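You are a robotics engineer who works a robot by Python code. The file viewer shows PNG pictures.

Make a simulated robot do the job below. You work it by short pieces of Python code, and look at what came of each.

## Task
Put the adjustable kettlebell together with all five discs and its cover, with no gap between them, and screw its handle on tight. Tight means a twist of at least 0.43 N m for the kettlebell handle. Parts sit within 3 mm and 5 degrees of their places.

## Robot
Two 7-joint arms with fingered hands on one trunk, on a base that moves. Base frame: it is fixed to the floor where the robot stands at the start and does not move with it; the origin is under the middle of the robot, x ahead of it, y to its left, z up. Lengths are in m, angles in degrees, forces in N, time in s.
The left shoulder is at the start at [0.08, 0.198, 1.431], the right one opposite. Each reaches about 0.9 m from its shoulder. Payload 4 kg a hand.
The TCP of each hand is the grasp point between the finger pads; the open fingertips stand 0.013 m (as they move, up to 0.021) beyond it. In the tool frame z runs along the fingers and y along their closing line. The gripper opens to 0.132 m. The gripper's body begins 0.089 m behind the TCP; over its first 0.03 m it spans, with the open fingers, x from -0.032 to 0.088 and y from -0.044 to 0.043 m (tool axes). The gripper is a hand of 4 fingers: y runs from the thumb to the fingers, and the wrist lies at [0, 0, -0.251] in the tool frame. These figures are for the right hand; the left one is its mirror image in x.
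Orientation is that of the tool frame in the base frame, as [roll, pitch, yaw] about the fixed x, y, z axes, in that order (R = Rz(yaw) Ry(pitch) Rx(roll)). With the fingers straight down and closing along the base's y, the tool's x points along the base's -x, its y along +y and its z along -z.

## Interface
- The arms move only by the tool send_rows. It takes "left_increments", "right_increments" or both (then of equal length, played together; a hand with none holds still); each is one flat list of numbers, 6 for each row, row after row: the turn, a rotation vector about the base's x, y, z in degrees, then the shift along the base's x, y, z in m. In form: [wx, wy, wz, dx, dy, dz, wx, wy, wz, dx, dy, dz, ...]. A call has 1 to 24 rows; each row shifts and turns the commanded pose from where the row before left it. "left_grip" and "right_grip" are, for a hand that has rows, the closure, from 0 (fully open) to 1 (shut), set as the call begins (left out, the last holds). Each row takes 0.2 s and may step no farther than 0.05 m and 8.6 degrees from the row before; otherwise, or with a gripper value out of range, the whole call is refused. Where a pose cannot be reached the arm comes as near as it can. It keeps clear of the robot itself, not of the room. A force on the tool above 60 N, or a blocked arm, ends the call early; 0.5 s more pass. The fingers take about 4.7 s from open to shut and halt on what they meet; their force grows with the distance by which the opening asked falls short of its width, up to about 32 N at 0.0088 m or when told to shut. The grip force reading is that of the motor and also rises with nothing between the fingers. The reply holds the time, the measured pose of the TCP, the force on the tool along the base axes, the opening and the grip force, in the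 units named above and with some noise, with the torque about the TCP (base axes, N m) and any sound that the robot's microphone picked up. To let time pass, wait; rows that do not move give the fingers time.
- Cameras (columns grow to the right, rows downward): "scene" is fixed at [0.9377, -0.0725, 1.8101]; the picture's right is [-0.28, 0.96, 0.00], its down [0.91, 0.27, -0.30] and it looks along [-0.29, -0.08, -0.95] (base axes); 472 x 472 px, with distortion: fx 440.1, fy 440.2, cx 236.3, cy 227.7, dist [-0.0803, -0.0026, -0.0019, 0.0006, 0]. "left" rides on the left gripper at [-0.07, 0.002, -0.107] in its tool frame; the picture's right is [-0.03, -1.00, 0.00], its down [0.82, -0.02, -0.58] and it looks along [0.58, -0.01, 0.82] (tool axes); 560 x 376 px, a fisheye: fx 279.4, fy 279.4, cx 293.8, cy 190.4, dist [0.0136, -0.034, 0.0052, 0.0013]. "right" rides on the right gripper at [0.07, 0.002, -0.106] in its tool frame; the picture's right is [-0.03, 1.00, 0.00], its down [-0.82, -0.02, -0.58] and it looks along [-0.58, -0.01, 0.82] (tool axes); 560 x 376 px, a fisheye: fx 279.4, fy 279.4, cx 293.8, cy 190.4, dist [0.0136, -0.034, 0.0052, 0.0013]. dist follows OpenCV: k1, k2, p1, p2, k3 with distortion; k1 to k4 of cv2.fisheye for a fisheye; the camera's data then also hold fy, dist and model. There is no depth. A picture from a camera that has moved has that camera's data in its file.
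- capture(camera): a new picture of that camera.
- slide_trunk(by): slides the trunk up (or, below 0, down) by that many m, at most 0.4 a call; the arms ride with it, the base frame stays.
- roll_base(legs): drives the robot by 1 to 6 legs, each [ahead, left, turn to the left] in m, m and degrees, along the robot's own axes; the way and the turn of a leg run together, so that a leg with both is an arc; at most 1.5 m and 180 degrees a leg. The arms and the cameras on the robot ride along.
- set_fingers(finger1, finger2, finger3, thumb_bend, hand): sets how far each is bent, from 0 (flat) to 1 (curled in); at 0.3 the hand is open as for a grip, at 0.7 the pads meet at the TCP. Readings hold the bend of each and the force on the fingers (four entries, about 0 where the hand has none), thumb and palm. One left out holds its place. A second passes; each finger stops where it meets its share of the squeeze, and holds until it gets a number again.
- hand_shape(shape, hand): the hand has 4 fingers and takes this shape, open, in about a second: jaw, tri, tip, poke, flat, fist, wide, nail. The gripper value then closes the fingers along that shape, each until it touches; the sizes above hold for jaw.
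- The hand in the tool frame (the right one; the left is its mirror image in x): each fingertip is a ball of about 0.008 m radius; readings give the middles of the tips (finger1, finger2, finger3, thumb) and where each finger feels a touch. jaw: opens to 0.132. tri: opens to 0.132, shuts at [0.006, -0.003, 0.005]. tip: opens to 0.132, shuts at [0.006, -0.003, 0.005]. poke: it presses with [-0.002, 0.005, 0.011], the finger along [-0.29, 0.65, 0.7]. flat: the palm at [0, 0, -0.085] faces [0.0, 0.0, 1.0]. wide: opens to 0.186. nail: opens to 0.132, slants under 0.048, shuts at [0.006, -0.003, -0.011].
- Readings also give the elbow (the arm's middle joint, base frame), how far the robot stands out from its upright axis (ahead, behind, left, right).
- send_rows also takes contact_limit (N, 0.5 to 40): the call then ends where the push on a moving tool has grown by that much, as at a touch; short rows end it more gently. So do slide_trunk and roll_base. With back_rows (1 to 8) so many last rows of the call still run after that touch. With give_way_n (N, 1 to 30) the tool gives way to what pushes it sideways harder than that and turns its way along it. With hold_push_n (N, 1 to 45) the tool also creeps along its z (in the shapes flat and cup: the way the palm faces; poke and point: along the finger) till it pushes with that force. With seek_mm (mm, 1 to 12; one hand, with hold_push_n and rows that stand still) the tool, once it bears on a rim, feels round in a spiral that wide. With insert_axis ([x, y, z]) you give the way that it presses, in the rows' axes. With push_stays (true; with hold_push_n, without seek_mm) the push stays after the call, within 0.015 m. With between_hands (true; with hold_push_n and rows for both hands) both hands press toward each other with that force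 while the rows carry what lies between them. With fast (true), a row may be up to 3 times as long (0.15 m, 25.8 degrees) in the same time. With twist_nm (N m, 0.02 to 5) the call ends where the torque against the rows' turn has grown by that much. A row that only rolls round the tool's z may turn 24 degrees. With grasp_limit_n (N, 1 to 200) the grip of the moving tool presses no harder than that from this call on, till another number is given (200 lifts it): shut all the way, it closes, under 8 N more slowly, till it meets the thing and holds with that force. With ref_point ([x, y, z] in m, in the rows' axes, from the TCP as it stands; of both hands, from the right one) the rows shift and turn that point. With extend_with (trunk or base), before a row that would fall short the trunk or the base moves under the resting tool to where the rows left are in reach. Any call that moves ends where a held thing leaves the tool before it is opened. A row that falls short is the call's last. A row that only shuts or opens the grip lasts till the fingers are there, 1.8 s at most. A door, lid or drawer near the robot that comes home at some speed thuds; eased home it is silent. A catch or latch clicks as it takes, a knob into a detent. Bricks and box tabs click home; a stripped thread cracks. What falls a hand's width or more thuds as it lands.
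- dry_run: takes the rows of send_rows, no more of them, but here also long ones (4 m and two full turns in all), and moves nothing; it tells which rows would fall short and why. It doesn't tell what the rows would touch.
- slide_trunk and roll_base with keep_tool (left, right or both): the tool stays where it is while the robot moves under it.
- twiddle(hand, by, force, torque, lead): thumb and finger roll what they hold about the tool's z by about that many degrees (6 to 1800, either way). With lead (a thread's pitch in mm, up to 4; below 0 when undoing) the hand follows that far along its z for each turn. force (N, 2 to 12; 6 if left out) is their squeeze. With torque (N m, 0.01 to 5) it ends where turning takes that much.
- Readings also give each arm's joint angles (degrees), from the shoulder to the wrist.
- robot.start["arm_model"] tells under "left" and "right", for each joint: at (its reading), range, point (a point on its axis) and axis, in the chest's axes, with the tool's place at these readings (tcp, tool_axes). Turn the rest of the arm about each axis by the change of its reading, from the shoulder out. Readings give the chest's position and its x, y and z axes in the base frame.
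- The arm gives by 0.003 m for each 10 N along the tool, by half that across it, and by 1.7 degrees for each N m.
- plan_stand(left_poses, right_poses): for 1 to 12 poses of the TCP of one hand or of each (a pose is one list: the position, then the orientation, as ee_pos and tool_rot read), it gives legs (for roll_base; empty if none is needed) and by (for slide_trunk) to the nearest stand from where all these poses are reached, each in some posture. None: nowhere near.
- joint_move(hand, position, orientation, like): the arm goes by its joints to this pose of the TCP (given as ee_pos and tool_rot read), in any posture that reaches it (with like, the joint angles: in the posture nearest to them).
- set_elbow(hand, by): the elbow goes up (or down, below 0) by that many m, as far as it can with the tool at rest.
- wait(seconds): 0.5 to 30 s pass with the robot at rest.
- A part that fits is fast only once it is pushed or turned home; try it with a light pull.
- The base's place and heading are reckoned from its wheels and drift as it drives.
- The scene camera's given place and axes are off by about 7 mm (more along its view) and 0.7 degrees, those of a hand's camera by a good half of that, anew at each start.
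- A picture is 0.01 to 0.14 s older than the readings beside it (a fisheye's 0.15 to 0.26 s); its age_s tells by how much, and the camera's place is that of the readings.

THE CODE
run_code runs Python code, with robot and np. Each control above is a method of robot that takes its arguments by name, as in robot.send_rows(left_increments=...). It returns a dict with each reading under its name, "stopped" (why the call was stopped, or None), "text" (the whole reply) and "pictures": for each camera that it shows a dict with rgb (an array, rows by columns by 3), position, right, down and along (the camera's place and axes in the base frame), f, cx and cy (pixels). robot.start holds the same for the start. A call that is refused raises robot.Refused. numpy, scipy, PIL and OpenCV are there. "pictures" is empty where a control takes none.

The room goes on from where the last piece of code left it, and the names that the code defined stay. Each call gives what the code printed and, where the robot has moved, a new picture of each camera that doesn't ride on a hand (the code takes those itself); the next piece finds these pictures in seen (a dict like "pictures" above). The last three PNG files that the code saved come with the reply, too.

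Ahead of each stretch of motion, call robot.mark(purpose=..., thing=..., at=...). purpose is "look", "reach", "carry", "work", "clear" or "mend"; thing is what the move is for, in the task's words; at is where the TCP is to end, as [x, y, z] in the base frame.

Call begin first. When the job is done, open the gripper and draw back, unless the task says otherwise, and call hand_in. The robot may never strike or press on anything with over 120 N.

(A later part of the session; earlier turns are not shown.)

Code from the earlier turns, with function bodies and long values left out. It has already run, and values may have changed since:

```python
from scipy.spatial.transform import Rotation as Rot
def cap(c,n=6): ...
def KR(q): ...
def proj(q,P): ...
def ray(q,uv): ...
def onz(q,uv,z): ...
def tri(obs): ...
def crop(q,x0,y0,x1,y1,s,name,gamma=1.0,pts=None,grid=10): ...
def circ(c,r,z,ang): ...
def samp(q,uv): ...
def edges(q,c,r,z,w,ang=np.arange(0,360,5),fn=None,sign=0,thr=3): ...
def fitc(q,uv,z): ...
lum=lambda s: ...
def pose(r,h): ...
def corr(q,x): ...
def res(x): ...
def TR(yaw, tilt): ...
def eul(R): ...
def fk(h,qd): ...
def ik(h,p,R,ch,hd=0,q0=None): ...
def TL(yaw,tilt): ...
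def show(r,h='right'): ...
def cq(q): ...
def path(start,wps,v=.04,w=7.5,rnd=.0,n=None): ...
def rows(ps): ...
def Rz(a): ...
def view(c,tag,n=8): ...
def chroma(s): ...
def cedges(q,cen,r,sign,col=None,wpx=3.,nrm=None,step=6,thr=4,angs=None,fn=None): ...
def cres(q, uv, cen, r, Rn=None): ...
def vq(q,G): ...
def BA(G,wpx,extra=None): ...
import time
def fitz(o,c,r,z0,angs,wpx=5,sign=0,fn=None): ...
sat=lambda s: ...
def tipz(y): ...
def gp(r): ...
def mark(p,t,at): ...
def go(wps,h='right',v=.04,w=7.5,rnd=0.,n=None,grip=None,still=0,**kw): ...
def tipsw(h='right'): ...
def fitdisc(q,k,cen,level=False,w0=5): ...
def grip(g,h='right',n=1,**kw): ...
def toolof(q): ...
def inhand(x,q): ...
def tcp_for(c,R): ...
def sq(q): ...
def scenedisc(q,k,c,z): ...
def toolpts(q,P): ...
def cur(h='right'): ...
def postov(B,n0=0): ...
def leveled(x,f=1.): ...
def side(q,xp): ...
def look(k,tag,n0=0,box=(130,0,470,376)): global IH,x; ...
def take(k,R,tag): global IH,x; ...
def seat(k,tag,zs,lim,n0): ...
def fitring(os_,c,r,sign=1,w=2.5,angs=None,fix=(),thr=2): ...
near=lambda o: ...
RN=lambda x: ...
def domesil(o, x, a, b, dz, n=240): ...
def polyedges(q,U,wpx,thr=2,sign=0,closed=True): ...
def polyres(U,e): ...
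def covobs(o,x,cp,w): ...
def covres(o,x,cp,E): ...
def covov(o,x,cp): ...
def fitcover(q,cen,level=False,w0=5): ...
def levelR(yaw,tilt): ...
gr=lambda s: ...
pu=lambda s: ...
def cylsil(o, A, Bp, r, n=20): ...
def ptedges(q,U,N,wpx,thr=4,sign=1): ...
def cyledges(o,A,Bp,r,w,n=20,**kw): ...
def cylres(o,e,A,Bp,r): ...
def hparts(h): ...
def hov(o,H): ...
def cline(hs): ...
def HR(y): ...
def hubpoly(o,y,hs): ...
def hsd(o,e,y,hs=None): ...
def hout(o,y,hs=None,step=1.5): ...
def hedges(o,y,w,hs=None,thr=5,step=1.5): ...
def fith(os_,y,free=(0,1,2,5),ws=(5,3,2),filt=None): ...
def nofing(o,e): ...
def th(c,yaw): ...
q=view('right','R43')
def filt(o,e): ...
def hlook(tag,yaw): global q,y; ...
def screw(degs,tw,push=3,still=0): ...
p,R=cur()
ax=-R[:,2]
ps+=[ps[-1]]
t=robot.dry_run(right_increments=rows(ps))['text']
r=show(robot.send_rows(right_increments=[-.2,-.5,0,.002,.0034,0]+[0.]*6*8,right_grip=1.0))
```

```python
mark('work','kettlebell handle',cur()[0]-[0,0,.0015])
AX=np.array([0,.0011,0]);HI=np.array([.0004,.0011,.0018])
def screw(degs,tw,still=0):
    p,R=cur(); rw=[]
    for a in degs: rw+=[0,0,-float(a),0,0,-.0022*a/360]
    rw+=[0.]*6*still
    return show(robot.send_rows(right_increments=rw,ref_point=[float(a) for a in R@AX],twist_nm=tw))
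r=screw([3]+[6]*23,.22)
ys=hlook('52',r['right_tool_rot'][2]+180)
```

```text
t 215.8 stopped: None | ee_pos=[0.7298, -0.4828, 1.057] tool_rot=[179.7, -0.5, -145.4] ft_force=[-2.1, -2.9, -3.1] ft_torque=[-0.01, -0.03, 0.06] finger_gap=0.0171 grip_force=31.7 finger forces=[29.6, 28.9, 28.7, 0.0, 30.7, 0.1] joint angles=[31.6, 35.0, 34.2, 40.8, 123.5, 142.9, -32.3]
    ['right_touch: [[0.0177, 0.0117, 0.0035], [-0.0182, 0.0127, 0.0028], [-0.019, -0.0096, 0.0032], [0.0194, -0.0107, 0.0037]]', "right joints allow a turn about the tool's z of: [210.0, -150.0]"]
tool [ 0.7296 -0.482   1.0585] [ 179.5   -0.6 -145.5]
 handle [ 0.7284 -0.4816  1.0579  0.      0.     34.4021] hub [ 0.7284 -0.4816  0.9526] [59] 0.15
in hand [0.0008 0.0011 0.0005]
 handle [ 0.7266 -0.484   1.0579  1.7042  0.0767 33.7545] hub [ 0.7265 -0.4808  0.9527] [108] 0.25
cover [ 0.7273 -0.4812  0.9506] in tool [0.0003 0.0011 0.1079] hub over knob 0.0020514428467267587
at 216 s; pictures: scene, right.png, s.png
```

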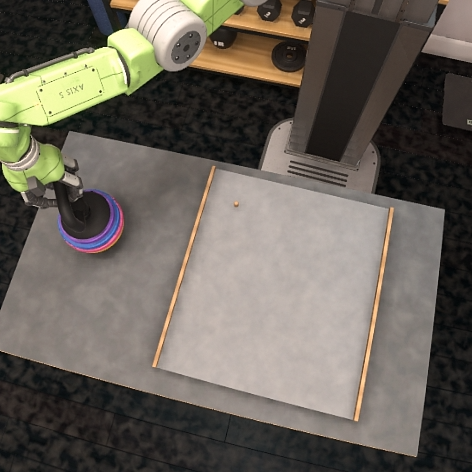

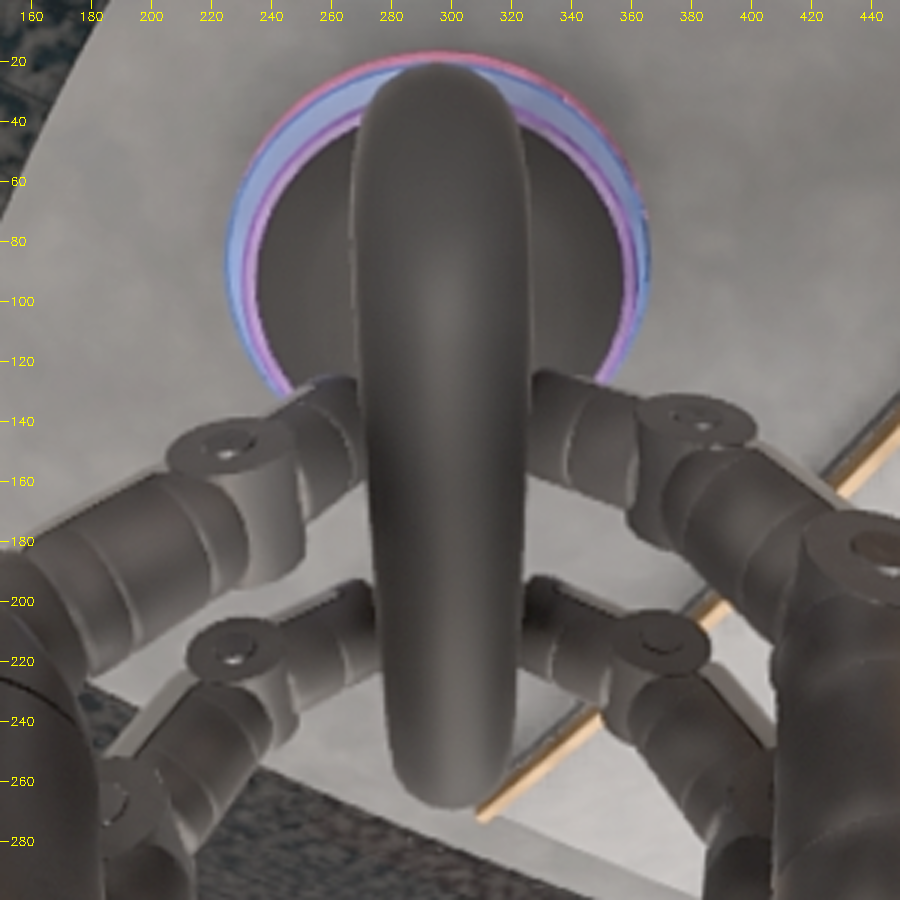

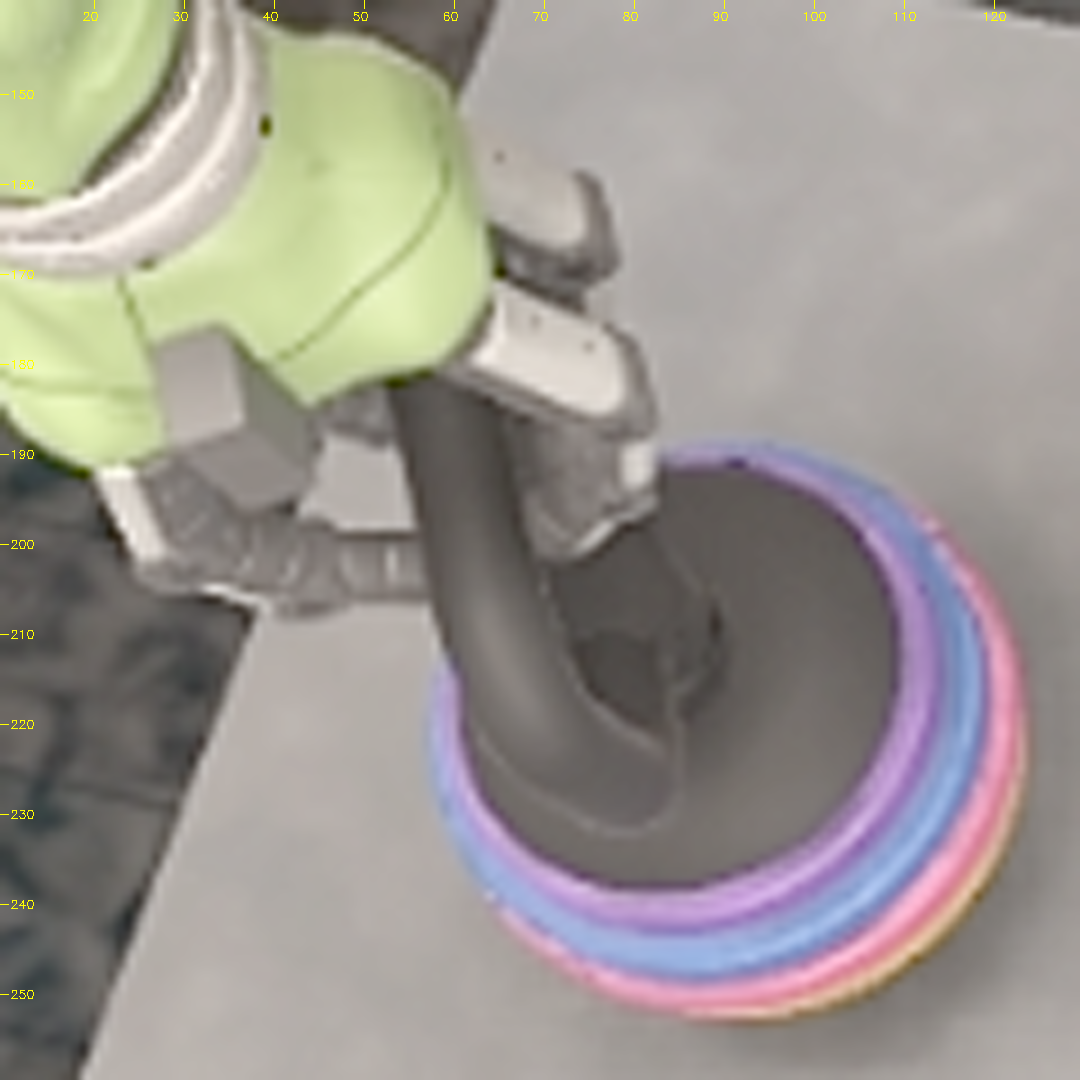

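```python
r=screw([3]+[6]*23,.22)
ys=hlook('53',r['right_tool_rot'][2]+180)
```

```text
t 220.9 stopped: None | ee_pos=[0.7272, -0.4823, 1.0571] tool_rot=[-179.8, -0.2, 73.7] ft_force=[-5.0, -2.5, -4.6] ft_torque=[0.04, -0.03, 0.05] finger_gap=0.0171 grip_force=31.9 finger forces=[29.4, 28.5, 30.7, 0.1, 32.4, 0.0] joint angles=[31.8, 43.2, 10.1, 62.4, 113.2, 156.1, 97.6]
    ['right_touch: [[0.018, 0.0121, 0.0029], [-0.0182, 0.0116, 0.003], [-0.0184, -0.0097, 0.0033], [0.0178, -0.01, 0.003]]', "right joints allow a turn about the tool's z of: [70.0, -290.0]"]
tool [ 0.7257 -0.482   1.0571] [-179.8   -0.3   73.7]
 handle [  0.7266  -0.4818   1.0567   0.       0.     254.0033] hub [ 0.7266 -0.4818  0.9514] [69] 0.11
in hand [0.0005 0.0008 0.0004]
 handle [  0.7301  -0.4872   1.0567   4.4315  -0.3195 252.6376] hub [ 0.7307 -0.4791  0.9517] [85] 0.32
cover [ 0.7253 -0.4816  0.9498] in tool [-0.0003 -0.0001  0.1074] hub over knob 0.0016335853473677941
at 221 s; pictures: scene, right.png, s.png
```

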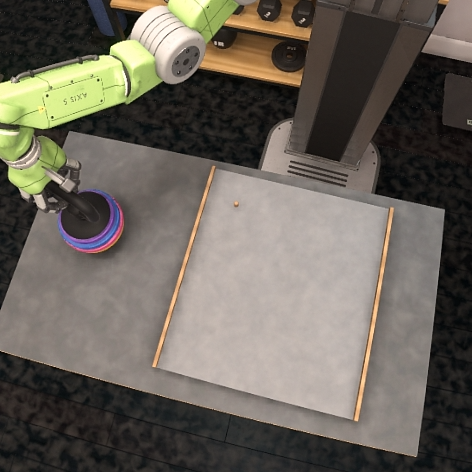

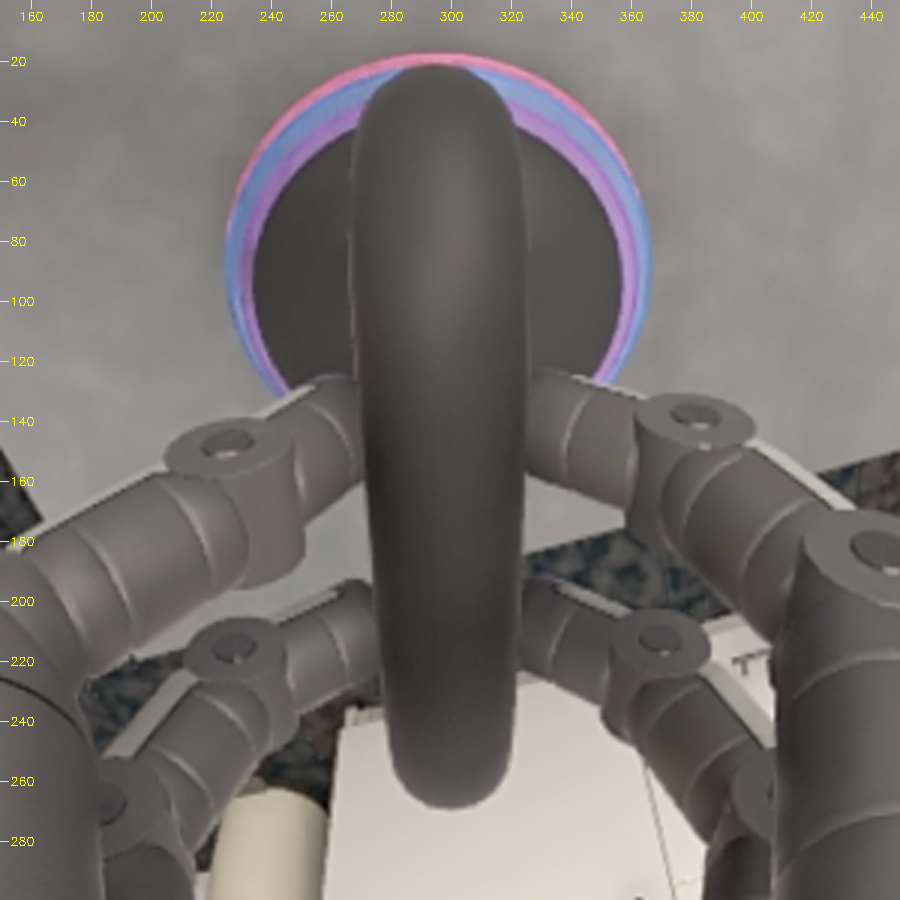

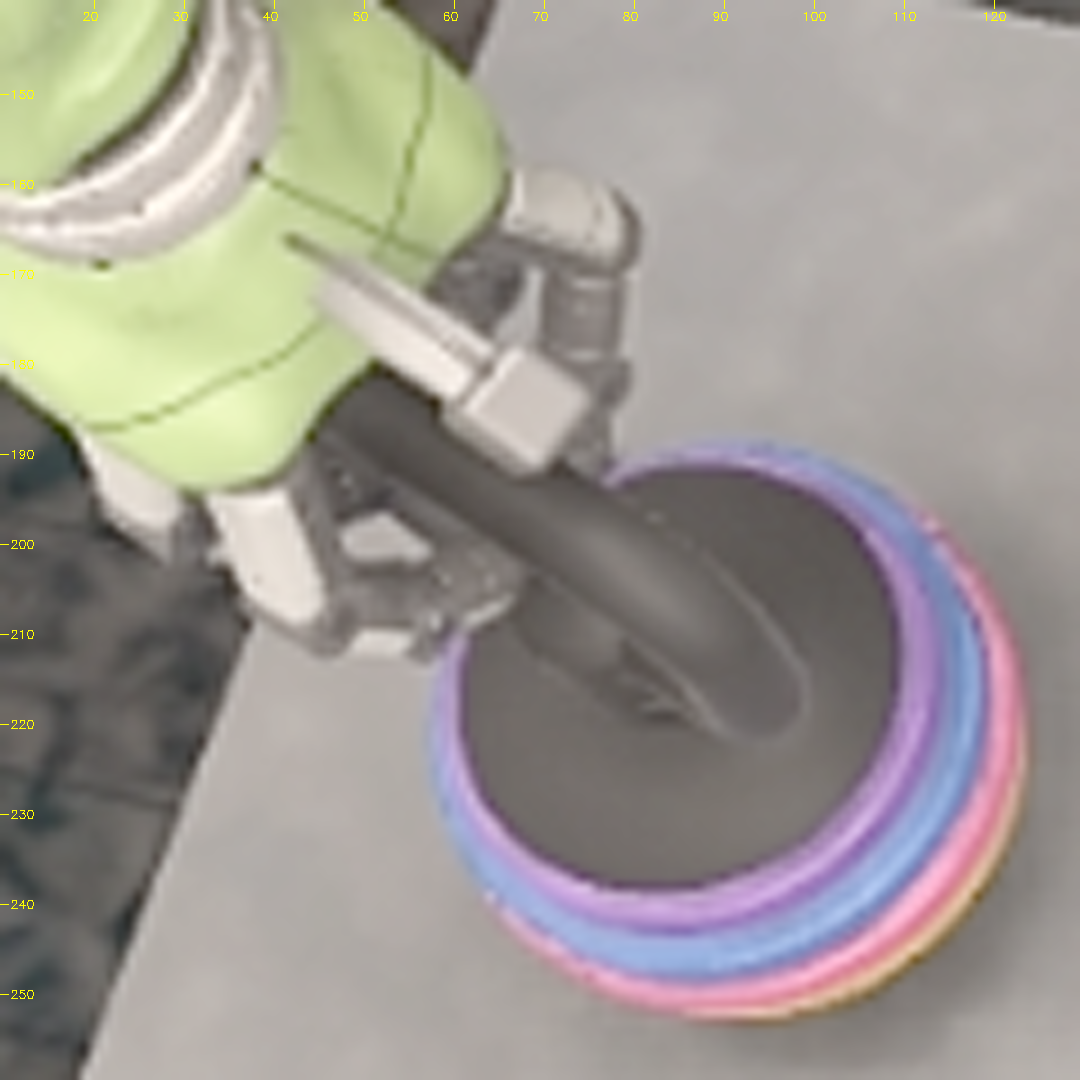

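```python
p,R=cur(); rw=[]
for i,a in enumerate([3]+[6]*10+[3]): rw+=[0,0,-float(a),-.001/12,-.0005/12,-.0022*a/360]
r=show(robot.send_rows(right_increments=rw,ref_point=[float(a) for a in R@AX],twist_nm=.22))
ys=hlook('54',r['right_tool_rot'][2]+180)
```

```text
t 223.7 stopped: None | ee_pos=[0.729, -0.4802, 1.0578] tool_rot=[-179.7, -0.3, 7.6] ft_force=[-1.8, -2.0, -8.0] ft_torque=[-0.04, -0.02, 0.06] finger_gap=0.017 grip_force=32.0 finger forces=[30.6, 29.7, 29.3, 0.0, 30.9, 0.1] joint angles=[31.8, 47.1, 0.5, 69.6, 110.2, 159.6, 160.7]
    ['right_touch: [[0.0182, 0.0117, 0.0029], [-0.018, 0.0117, 0.0028], [-0.0184, -0.0084, 0.0034], [0.0182, -0.0104, 0.0023]]', "right joints allow a turn about the tool's z of: [10.0, -360.0]"]
tool [ 0.7278 -0.4801  1.0567] [-179.8   -0.3    7.6]
 handle [  0.7287  -0.4813   1.0546   0.       0.     187.9418] hub [ 0.7287 -0.4813  0.9493] [54] 0.16
in hand [0.0007 0.0012 0.0021]
 handle [  0.7288  -0.4839   1.0546   0.0332   0.5296 187.5265] hub [ 0.7279 -0.4838  0.9493] [191] 0.21
cover [ 0.7286 -0.4807  0.9496] in tool [0.0001 0.001  0.107 ] hub over knob -0.00036367340987231156
at 224 s; pictures: scene, right.png, s.png
```

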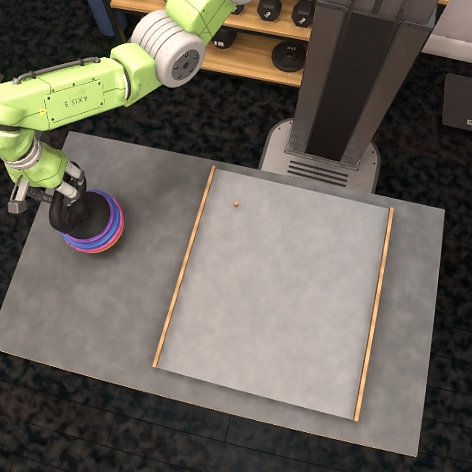

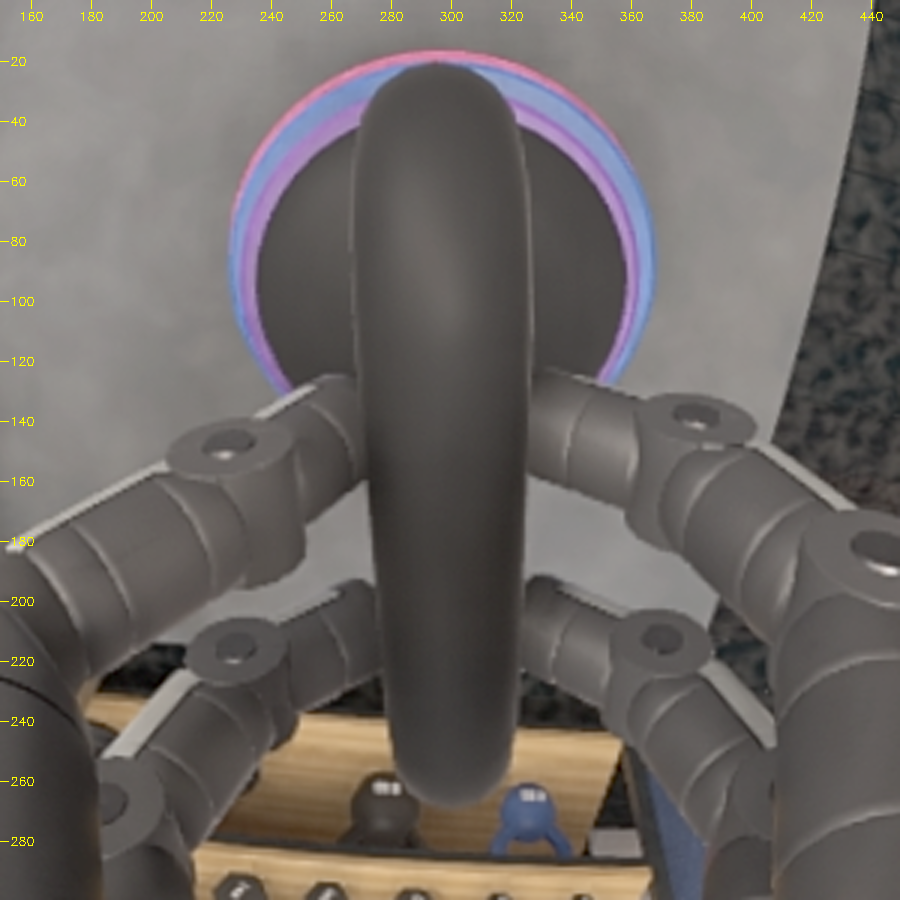

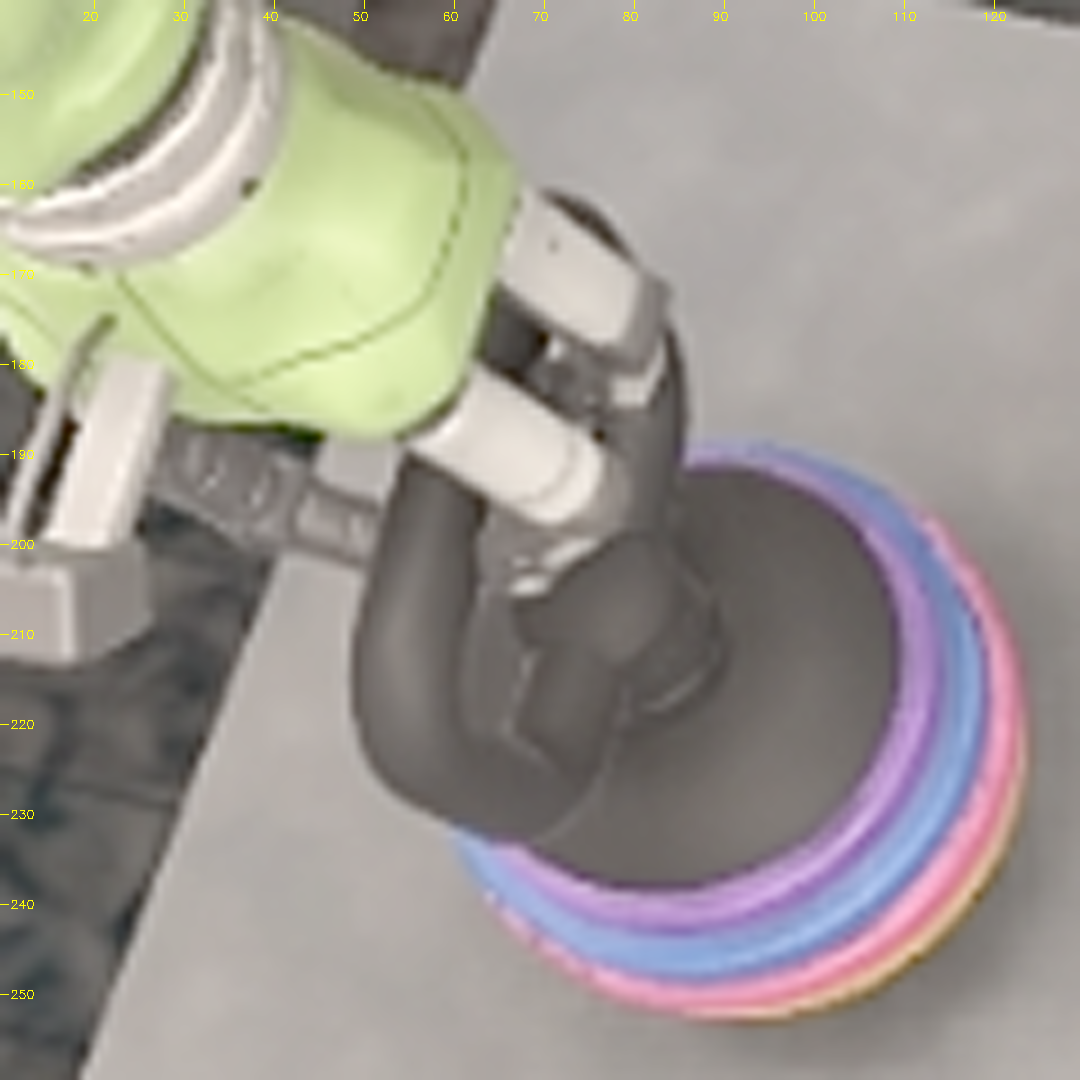

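```python
mark('reach','kettlebell handle',[.7278,-.4826,1.0585])
r=grip(.64,n=2); assert max(r['right_finger forces'])<2 and r['right_finger_gap']>.036
p,R=cur(); ax=-R[:,2]
ps=[(p,R),(p+[0,0,.014],R),(p+[0,0,.034],R),(p+[0,0,.039],R)]
for a in np.cumsum([8,18,22,22,22,22,22,22,16,6]): ps.append((ps[3][0],Rot.from_rotvec(ax*np.radians(a)).as_matrix()@R))
ps+=path(ps[-1],[([.7278,-.4826,1.0587],TR(7.7,0))],n=4)[1:]; ps+=[ps[-1]]*2
t=robot.dry_run(right_increments=rows(ps))['text'];print(t); assert t.startswith('every row')
r=show(robot.send_rows(right_increments=rows(ps)))
HI=np.array([0,0,.004]);ys=hlook('55',7.7)
```

```text
t 227.2 stopped: None | ee_pos=[0.7274, -0.4802, 1.0555] tool_rot=[-179.9, -0.3, 7.5] ft_force=[0.5, -0.5, -0.6] ft_torque=[0.0, 0.03, 0.01] finger_gap=0.0472 grip_force=0.0 finger forces=[0.1, 0.0, 0.0, 0.0, 0.0, 0.0] joint angles=[32.0, 47.3, -0.2, 69.7, 111.7, 158.0, 162.1]
    ['left_mean force: [0.08, -0.16, -0.14]', 'right_mean force: [0.54, -0.55, -0.61]', "right joints allow a turn about the tool's z of: [10.0, -360.0]"]
[[0.0181, 0.0319, 0.0051], [-0.0182, 0.0319, 0.0057], [-0.0176, -0.0303, 0.0057], [0.0179, -0.0322, 0.0046]] [0.56, 0.55, 0.56, 0.56]
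every row is in reach
right fingertips at the last pose, as now bent (base frame): [[0.707, -0.452, 1.058], [0.742, -0.447, 1.058], [0.751, -0.51, 1.058], [0.715, -0.516, 1.058]]
t 231.1 stopped: None | ee_pos=[0.7298, -0.4812, 1.0632] tool_rot=[179.8, 0.0, -172.3] ft_force=[-0.1, -0.3, -0.2] ft_torque=[0.0, 0.0, -0.01] finger_gap=0.0472 grip_force=0.1 finger forces=[0.0, 0.1, 0.0, 0.0, 0.0, 0.1] joint angles=[31.9, 31.4, 51.8, 20.9, 132.6, 131.1, 2.8]
    ['left_mean force: [-0.04, -0.12, 0.06]', 'right_mean force: [-0.07, -0.05, -0.27]', "right joints allow a turn about the tool's z of: [190.0, -180.0]"]
tool [ 0.7283 -0.4808  1.0652] [ 179.7    0.  -172.2]
 handle [ 0.7277 -0.4823  1.06    0.      0.      7.0605] hub [ 0.7277 -0.4823  0.9546] [37] 0.24
in hand [ 0.0008 -0.0015  0.0052]
 handle [ 0.7296 -0.4809  1.06   -0.3347  0.1455  7.3734] hub [ 0.7293 -0.4816  0.9546] [184] 0.25
cover [ 0.7267 -0.4813  0.9503] in tool [ 0.0017 -0.001   0.1149] hub over knob 0.00435519995150857
at 231 s; pictures: scene, right.png, s.png
```

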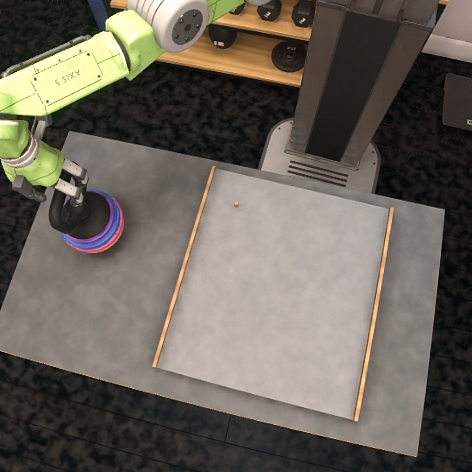

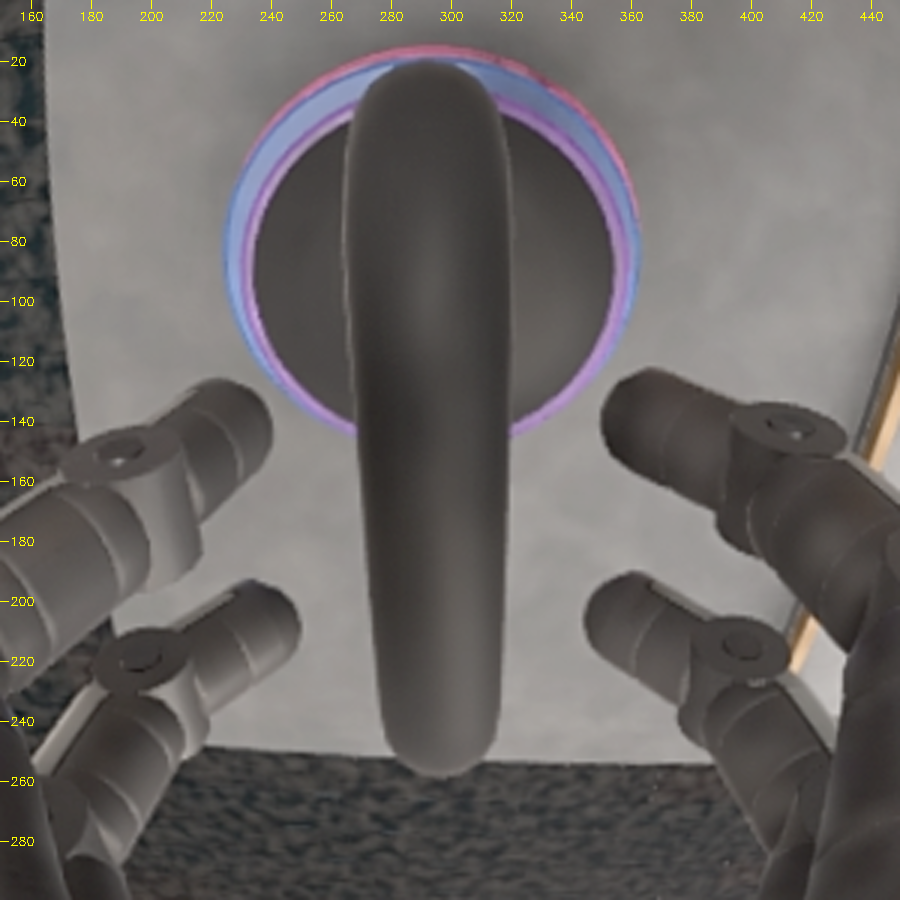

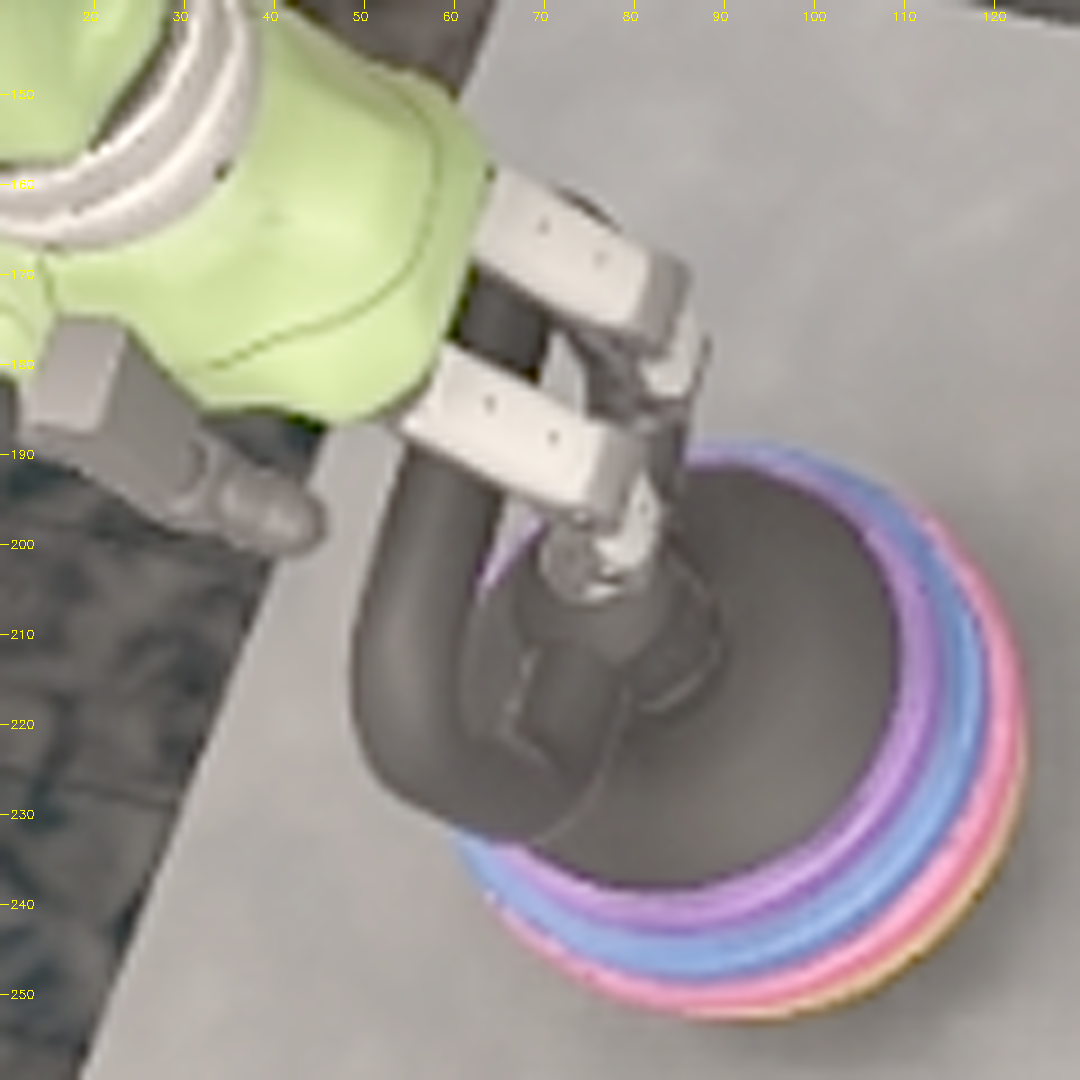

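```python
r=show(robot.send_rows(right_increments=[0,0,0,-.0004,-.0012,-.0033]*2+[0.]*6*7,right_grip=1.0)); print(r['right_fingertips'])
HI=np.array([.0004,.0011,.0018]);ys=hlook('56',7.7)
assert min(np.array(r['right_finger forces'])[[0,1,2,4]])>20 and r['right_finger_gap']>.0148
mark('work','kettlebell handle',cur()[0]-[0,0,.001])
r=screw([3]+[5]*23,.22)
ys=hlook('57',r['right_tool_rot'][2]+180)
```

```text
t 233.5 stopped: None | ee_pos=[0.7273, -0.4836, 1.0528] tool_rot=[179.7, -0.1, -172.3] ft_force=[-0.9, -0.1, -0.7] ft_torque=[0.0, 0.05, 0.01] finger_gap=0.0172 grip_force=32.1 finger forces=[25.7, 25.8, 26.0, 0.0, 26.5, 0.1] joint angles=[32.2, 31.1, 50.6, 21.5, 133.4, 129.8, 3.3]
    ['left_mean force: [-0.04, -0.18, -0.08]', 'right_mean force: [0.05, 0.16, -0.17]', 'right_touch: [[0.0181, 0.0123, 0.002], [-0.0177, 0.0135, 0.0023], [-0.0186, -0.0079, 0.0025], [0.0175, -0.008, 0.0022]]', "right joints allow a turn about the tool's z of: [180.0, -180.0]"]
[[0.0175, 0.0175, 0.0046], [-0.018, 0.0165, 0.0047], [-0.018, -0.0115, 0.0036], [0.0179, -0.0121, 0.0029]]
tool [ 0.7271 -0.4845  1.0545] [ 179.6   -0.2 -172.1]
 handle [ 0.7275 -0.4822  1.0553  0.      0.      7.9849] hub [ 0.7275 -0.4822  0.95  ] [53] 0.19
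in hand [-0.0006  0.0022 -0.0007]
 handle [ 0.7291 -0.4835  1.0553 -0.0958  0.7108  7.2943] hub [ 0.7278 -0.4836  0.95  ] [193] 0.19
cover [ 0.7266 -0.4823  0.9503] in tool [-0.0001  0.0016  0.1042] hub over knob -0.00039192524940101503
t 238.9 stopped: None | ee_pos=[0.7273, -0.4797, 1.0531] tool_rot=[-180.0, -0.3, 69.7] ft_force=[-2.0, 6.5, -3.5] ft_torque=[0.05, -0.02, 0.09] finger_gap=0.0172 grip_force=32.5 finger forces=[25.7, 25.9, 27.7, 0.1, 28.8, 0.0] joint angles=[32.0, 34.3, 31.7, 44.9, 123.4, 144.0, 111.5]
    ['right_touch: [[0.0182, 0.0133, 0.002], [-0.0179, 0.0125, 0.0021], [-0.0183, -0.0085, 0.0017], [0.0193, -0.0082, 0.0019]]', "right joints allow a turn about the tool's z of: [70.0, -300.0]"]
tool [ 0.7258 -0.4797  1.0542] [-179.8   -0.3   69.7]
 handle [  0.7276  -0.4808   1.0565   0.       0.     250.062 ] hub [ 0.7276 -0.4808  0.9512] [70] 0.11
in hand [-0.0004  0.0021 -0.0023]
 handle [  0.7236  -0.4877   1.0565   5.3815  -6.0341 247.7744] hub [ 0.7346 -0.4779  0.9522] [83] 0.22
cover [ 0.7266 -0.48    0.9508] in tool [-0.0006  0.0012  0.1034] hub over knob 0.00040459106489931784
at 239 s; pictures: scene, right.png, s.png
```

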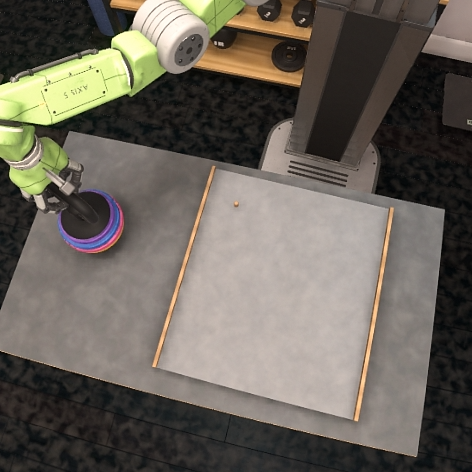

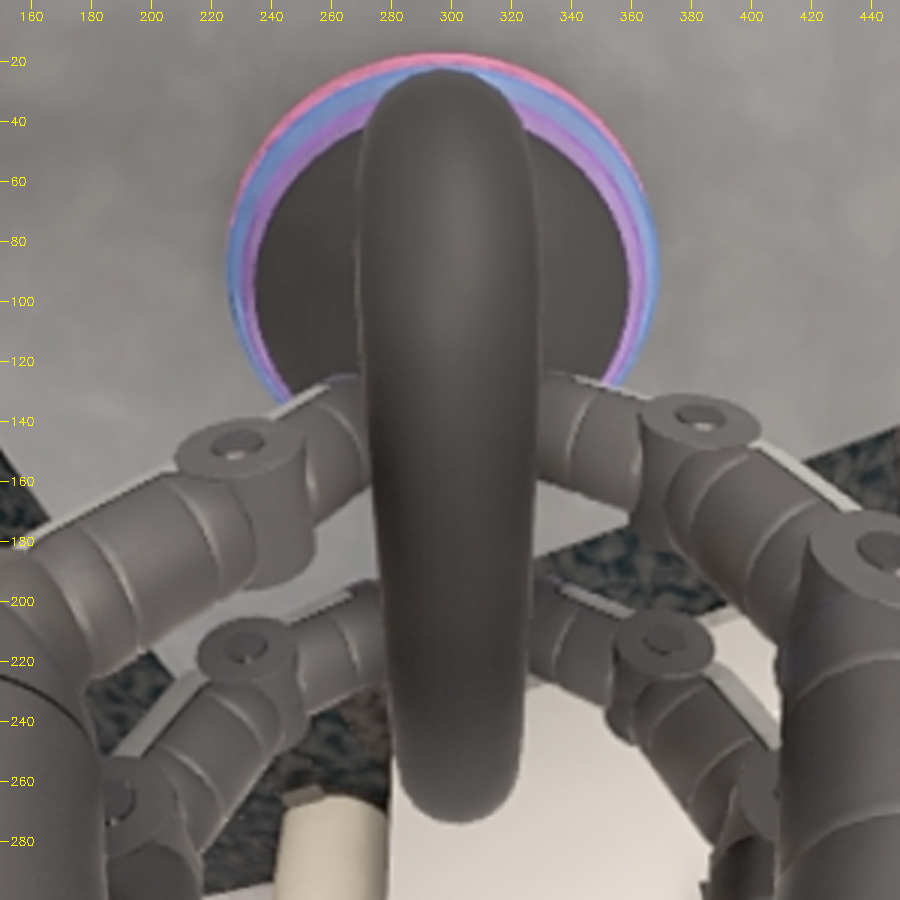

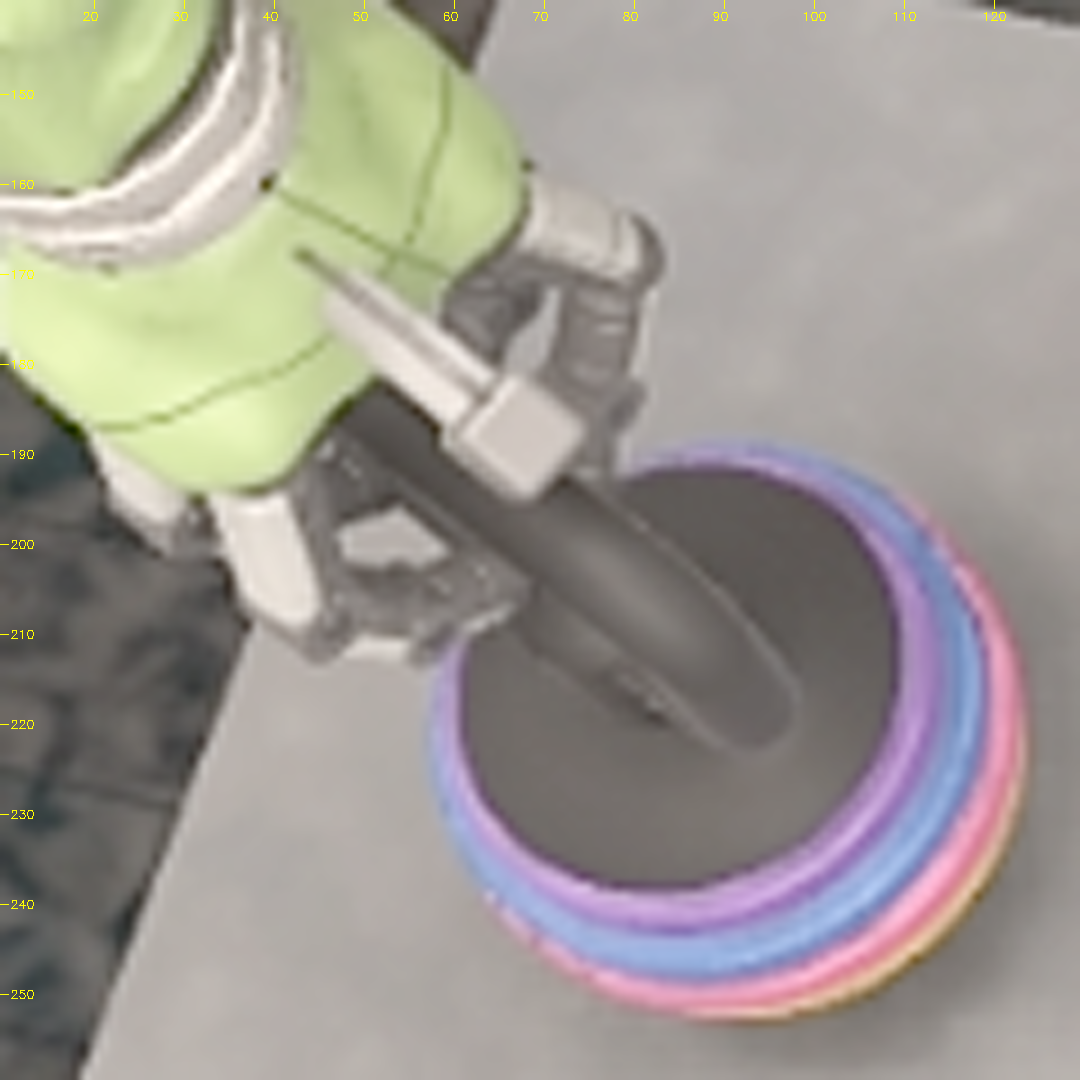

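```python
AX=np.array([-.0005,.0021,0]);HI=np.array([-.0005,.0021,-.001])
def screw(degs,tw,sh=(0,0),still=0):
    p,R=cur(); rw=[]; n=min(4,len(degs))
    for i,a in enumerate(degs): rw+=[0,0,-float(a),sh[0]/n*(i<n),sh[1]/n*(i<n),-.002*a/360]
    rw+=[0.]*6*still
    return show(robot.send_rows(right_increments=rw,ref_point=[float(a) for a in R@AX],twist_nm=tw))
r=screw([2]+[4]*16,.22,sh=(-.0003,.001))
ys=hlook('58',r['right_tool_rot'][2]+180)
```

```text
t 242.6 stopped: None | ee_pos=[0.7289, -0.4787, 1.0537] tool_rot=[180.0, 0.0, 3.8] ft_force=[-1.0, 3.2, -4.3] ft_torque=[0.01, -0.02, 0.06] finger_gap=0.0172 grip_force=31.9 finger forces=[26.2, 26.0, 27.2, 0.0, 28.9, 0.0] joint angles=[31.6, 38.8, 19.3, 55.8, 118.1, 150.3, 172.7]
    ['right_touch: [[0.018, 0.0127, 0.001], [-0.018, 0.013, 0.002], [-0.0185, -0.0078, 0.0031], [0.0189, -0.0072, 0.0017]]', "right joints allow a turn about the tool's z of: [0.0, -360.0]"]
tool [ 0.7273 -0.479   1.0529] [-180.    -0.1    3.7]
 handle [  0.7269  -0.4811   1.0539   0.       0.     184.1101] hub [ 0.7269 -0.4811  0.9485] [66] 0.19
in hand [-0.0006  0.002  -0.0009]
 handle [  0.7289  -0.4843   1.0539   0.381    0.5641 184.084 ] hub [ 0.7279 -0.4836  0.9485] [185] 0.15
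cover [ 0.7263 -0.481   0.9498] in tool [-0.0013  0.0019  0.1031] hub over knob -0.0012575684903387563
at 243 s; pictures: scene, right.png, s.png
```

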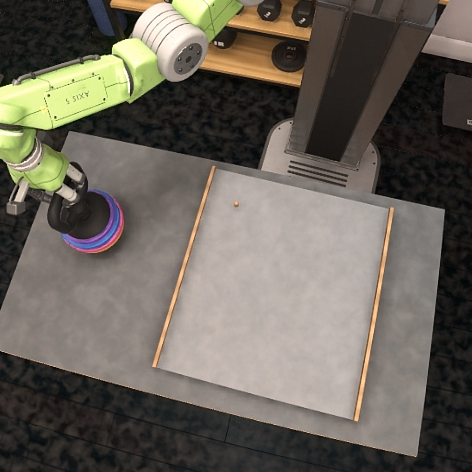

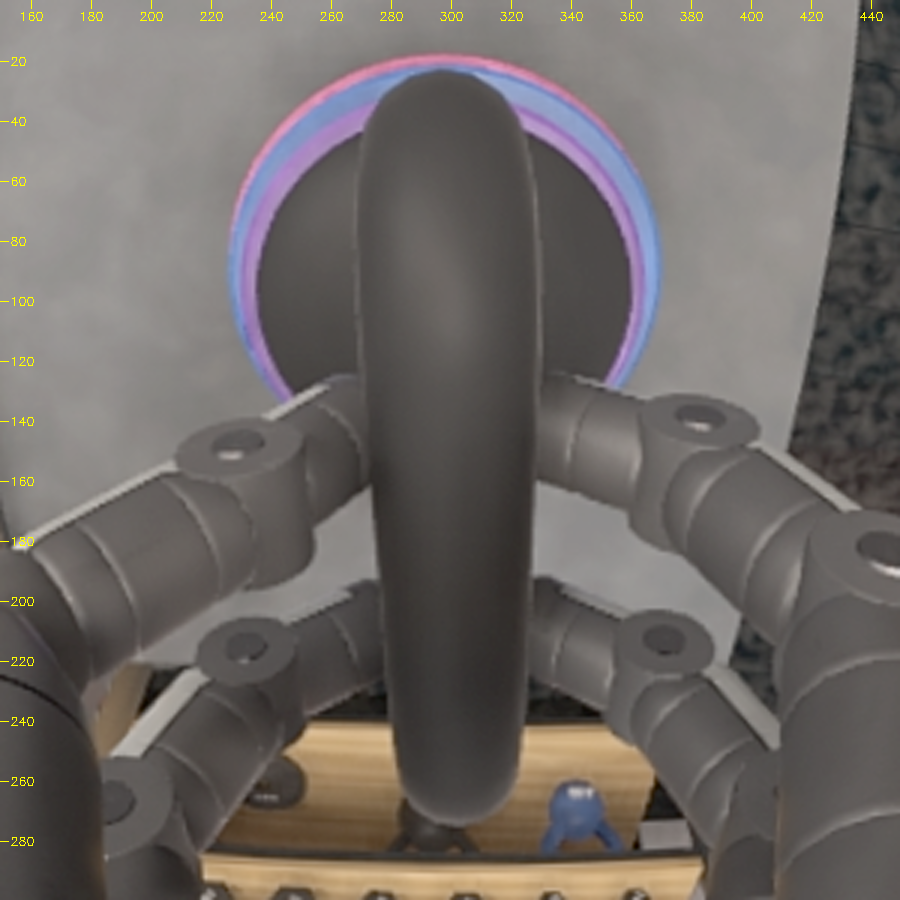

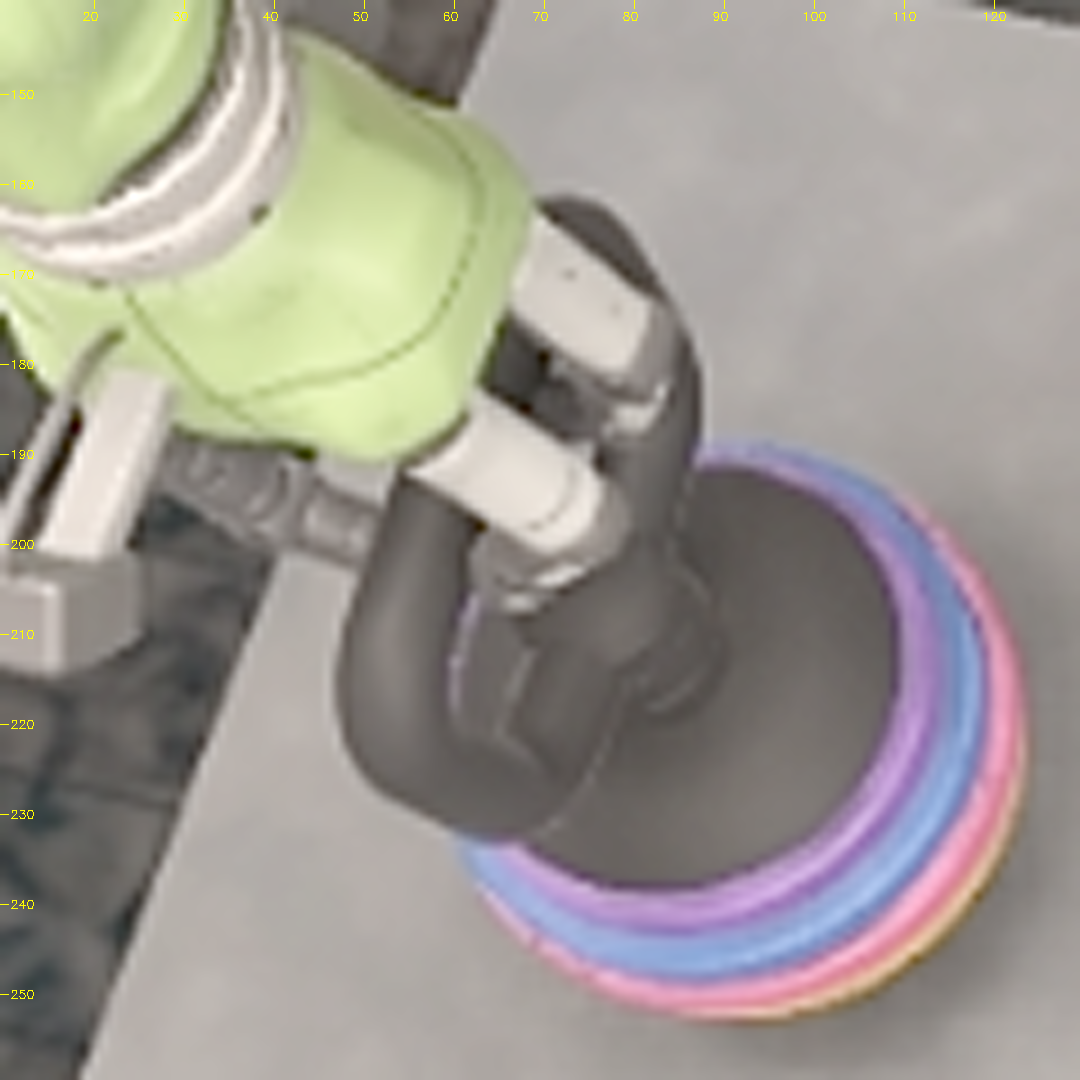

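```python
mark('reach','kettlebell handle',[.728,-.479,1.056])
r=grip(.64,n=2); assert max(r['right_finger forces'])<2 and r['right_finger_gap']>.036
p,R=cur(); ax=-R[:,2]
rw=[0,0,0,0,0,.014,0,0,0,0,0,.02,0,0,0,0,0,.007]
for a in [8,18]+[22]*14+[18,8]: rw+=[float(v) for v in ax*a]+[0,0,0]
rw+=[0,0,.2,0,0,-.007,0,0,0,0,0,-.013,0,0,0,0,0,-.013,0,0,0,0,0,-.006]+[0]*12
t=robot.dry_run(right_increments=rw[:144])['text'];print(t,len(rw)/6); assert t.startswith('every row')
rw=rw[:18+6*18]+[0,0,.2,0,0,-.012,0,0,0,0,0,-.018,0,0,0,0,0,-.008]
r=show(robot.send_rows(right_increments=[float(v) for v in rw]))
HI=np.array([0,.001,.004]);ys=hlook('59',184)
```

```text
t 244.6 stopped: None | ee_pos=[0.7291, -0.4794, 1.0528] tool_rot=[-180.0, 0.0, 3.7] ft_force=[0.7, 0.1, -0.2] ft_torque=[-0.04, 0.02, -0.02] finger_gap=0.0473 grip_force=0.1 finger forces=[0.0, 0.1, 0.0, 0.0, 0.0, 0.0] joint angles=[31.6, 39.0, 19.1, 55.7, 118.1, 150.2, 172.9]
    ['left_mean force: [0.06, -0.07, 0.17]', 'right_mean force: [0.35, 0.08, -1.25]', "right joints allow a turn about the tool's z of: [0.0, -360.0]"]
[[0.018, 0.032, 0.0055], [-0.0183, 0.0317, 0.0048], [-0.0182, -0.0321, 0.0063], [0.0183, -0.0309, 0.0053]] [0.55, 0.56, 0.55, 0.56]
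every row is in reach
right fingertips at the last pose, as now bent (base frame): [[0.749, -0.511, 1.06], [0.713, -0.514, 1.06], [0.708, -0.45, 1.059], [0.744, -0.449, 1.059]] 27.0
t 250.0 stopped: None | ee_pos=[0.727, -0.4796, 1.061] tool_rot=[179.7, 0.3, 3.9] ft_force=[0.3, -0.6, -0.8] ft_torque=[0.03, 0.0, -0.04] finger_gap=0.0473 grip_force=0.0 finger forces=[0.0, 0.0, 0.0, 0.0, 0.1, 0.1] joint angles=[31.5, 30.6, 55.0, 16.6, 133.9, 128.0, -171.1]
    ["right joints allow a turn about the tool's z of: [360.0, 0.0]"]
tool [ 0.7272 -0.4801  1.06  ] [179.7   0.2   3.8]
 handle [  0.7276  -0.4821   1.0539   0.       0.     183.8781] hub [ 0.7276 -0.4821  0.9486] [61] 0.21
in hand [0.0003 0.002  0.0061]
 handle [  0.7283  -0.4838   1.0539   0.5105  -0.8942 183.523 ] hub [ 0.7299 -0.4828  0.9486] [198] 0.2
cover [ 0.7273 -0.4819  0.9494] in tool [0.0004 0.0013 0.1107] hub over knob -0.0007957692131911331
at 250 s; pictures: scene, right.png, s.png
```

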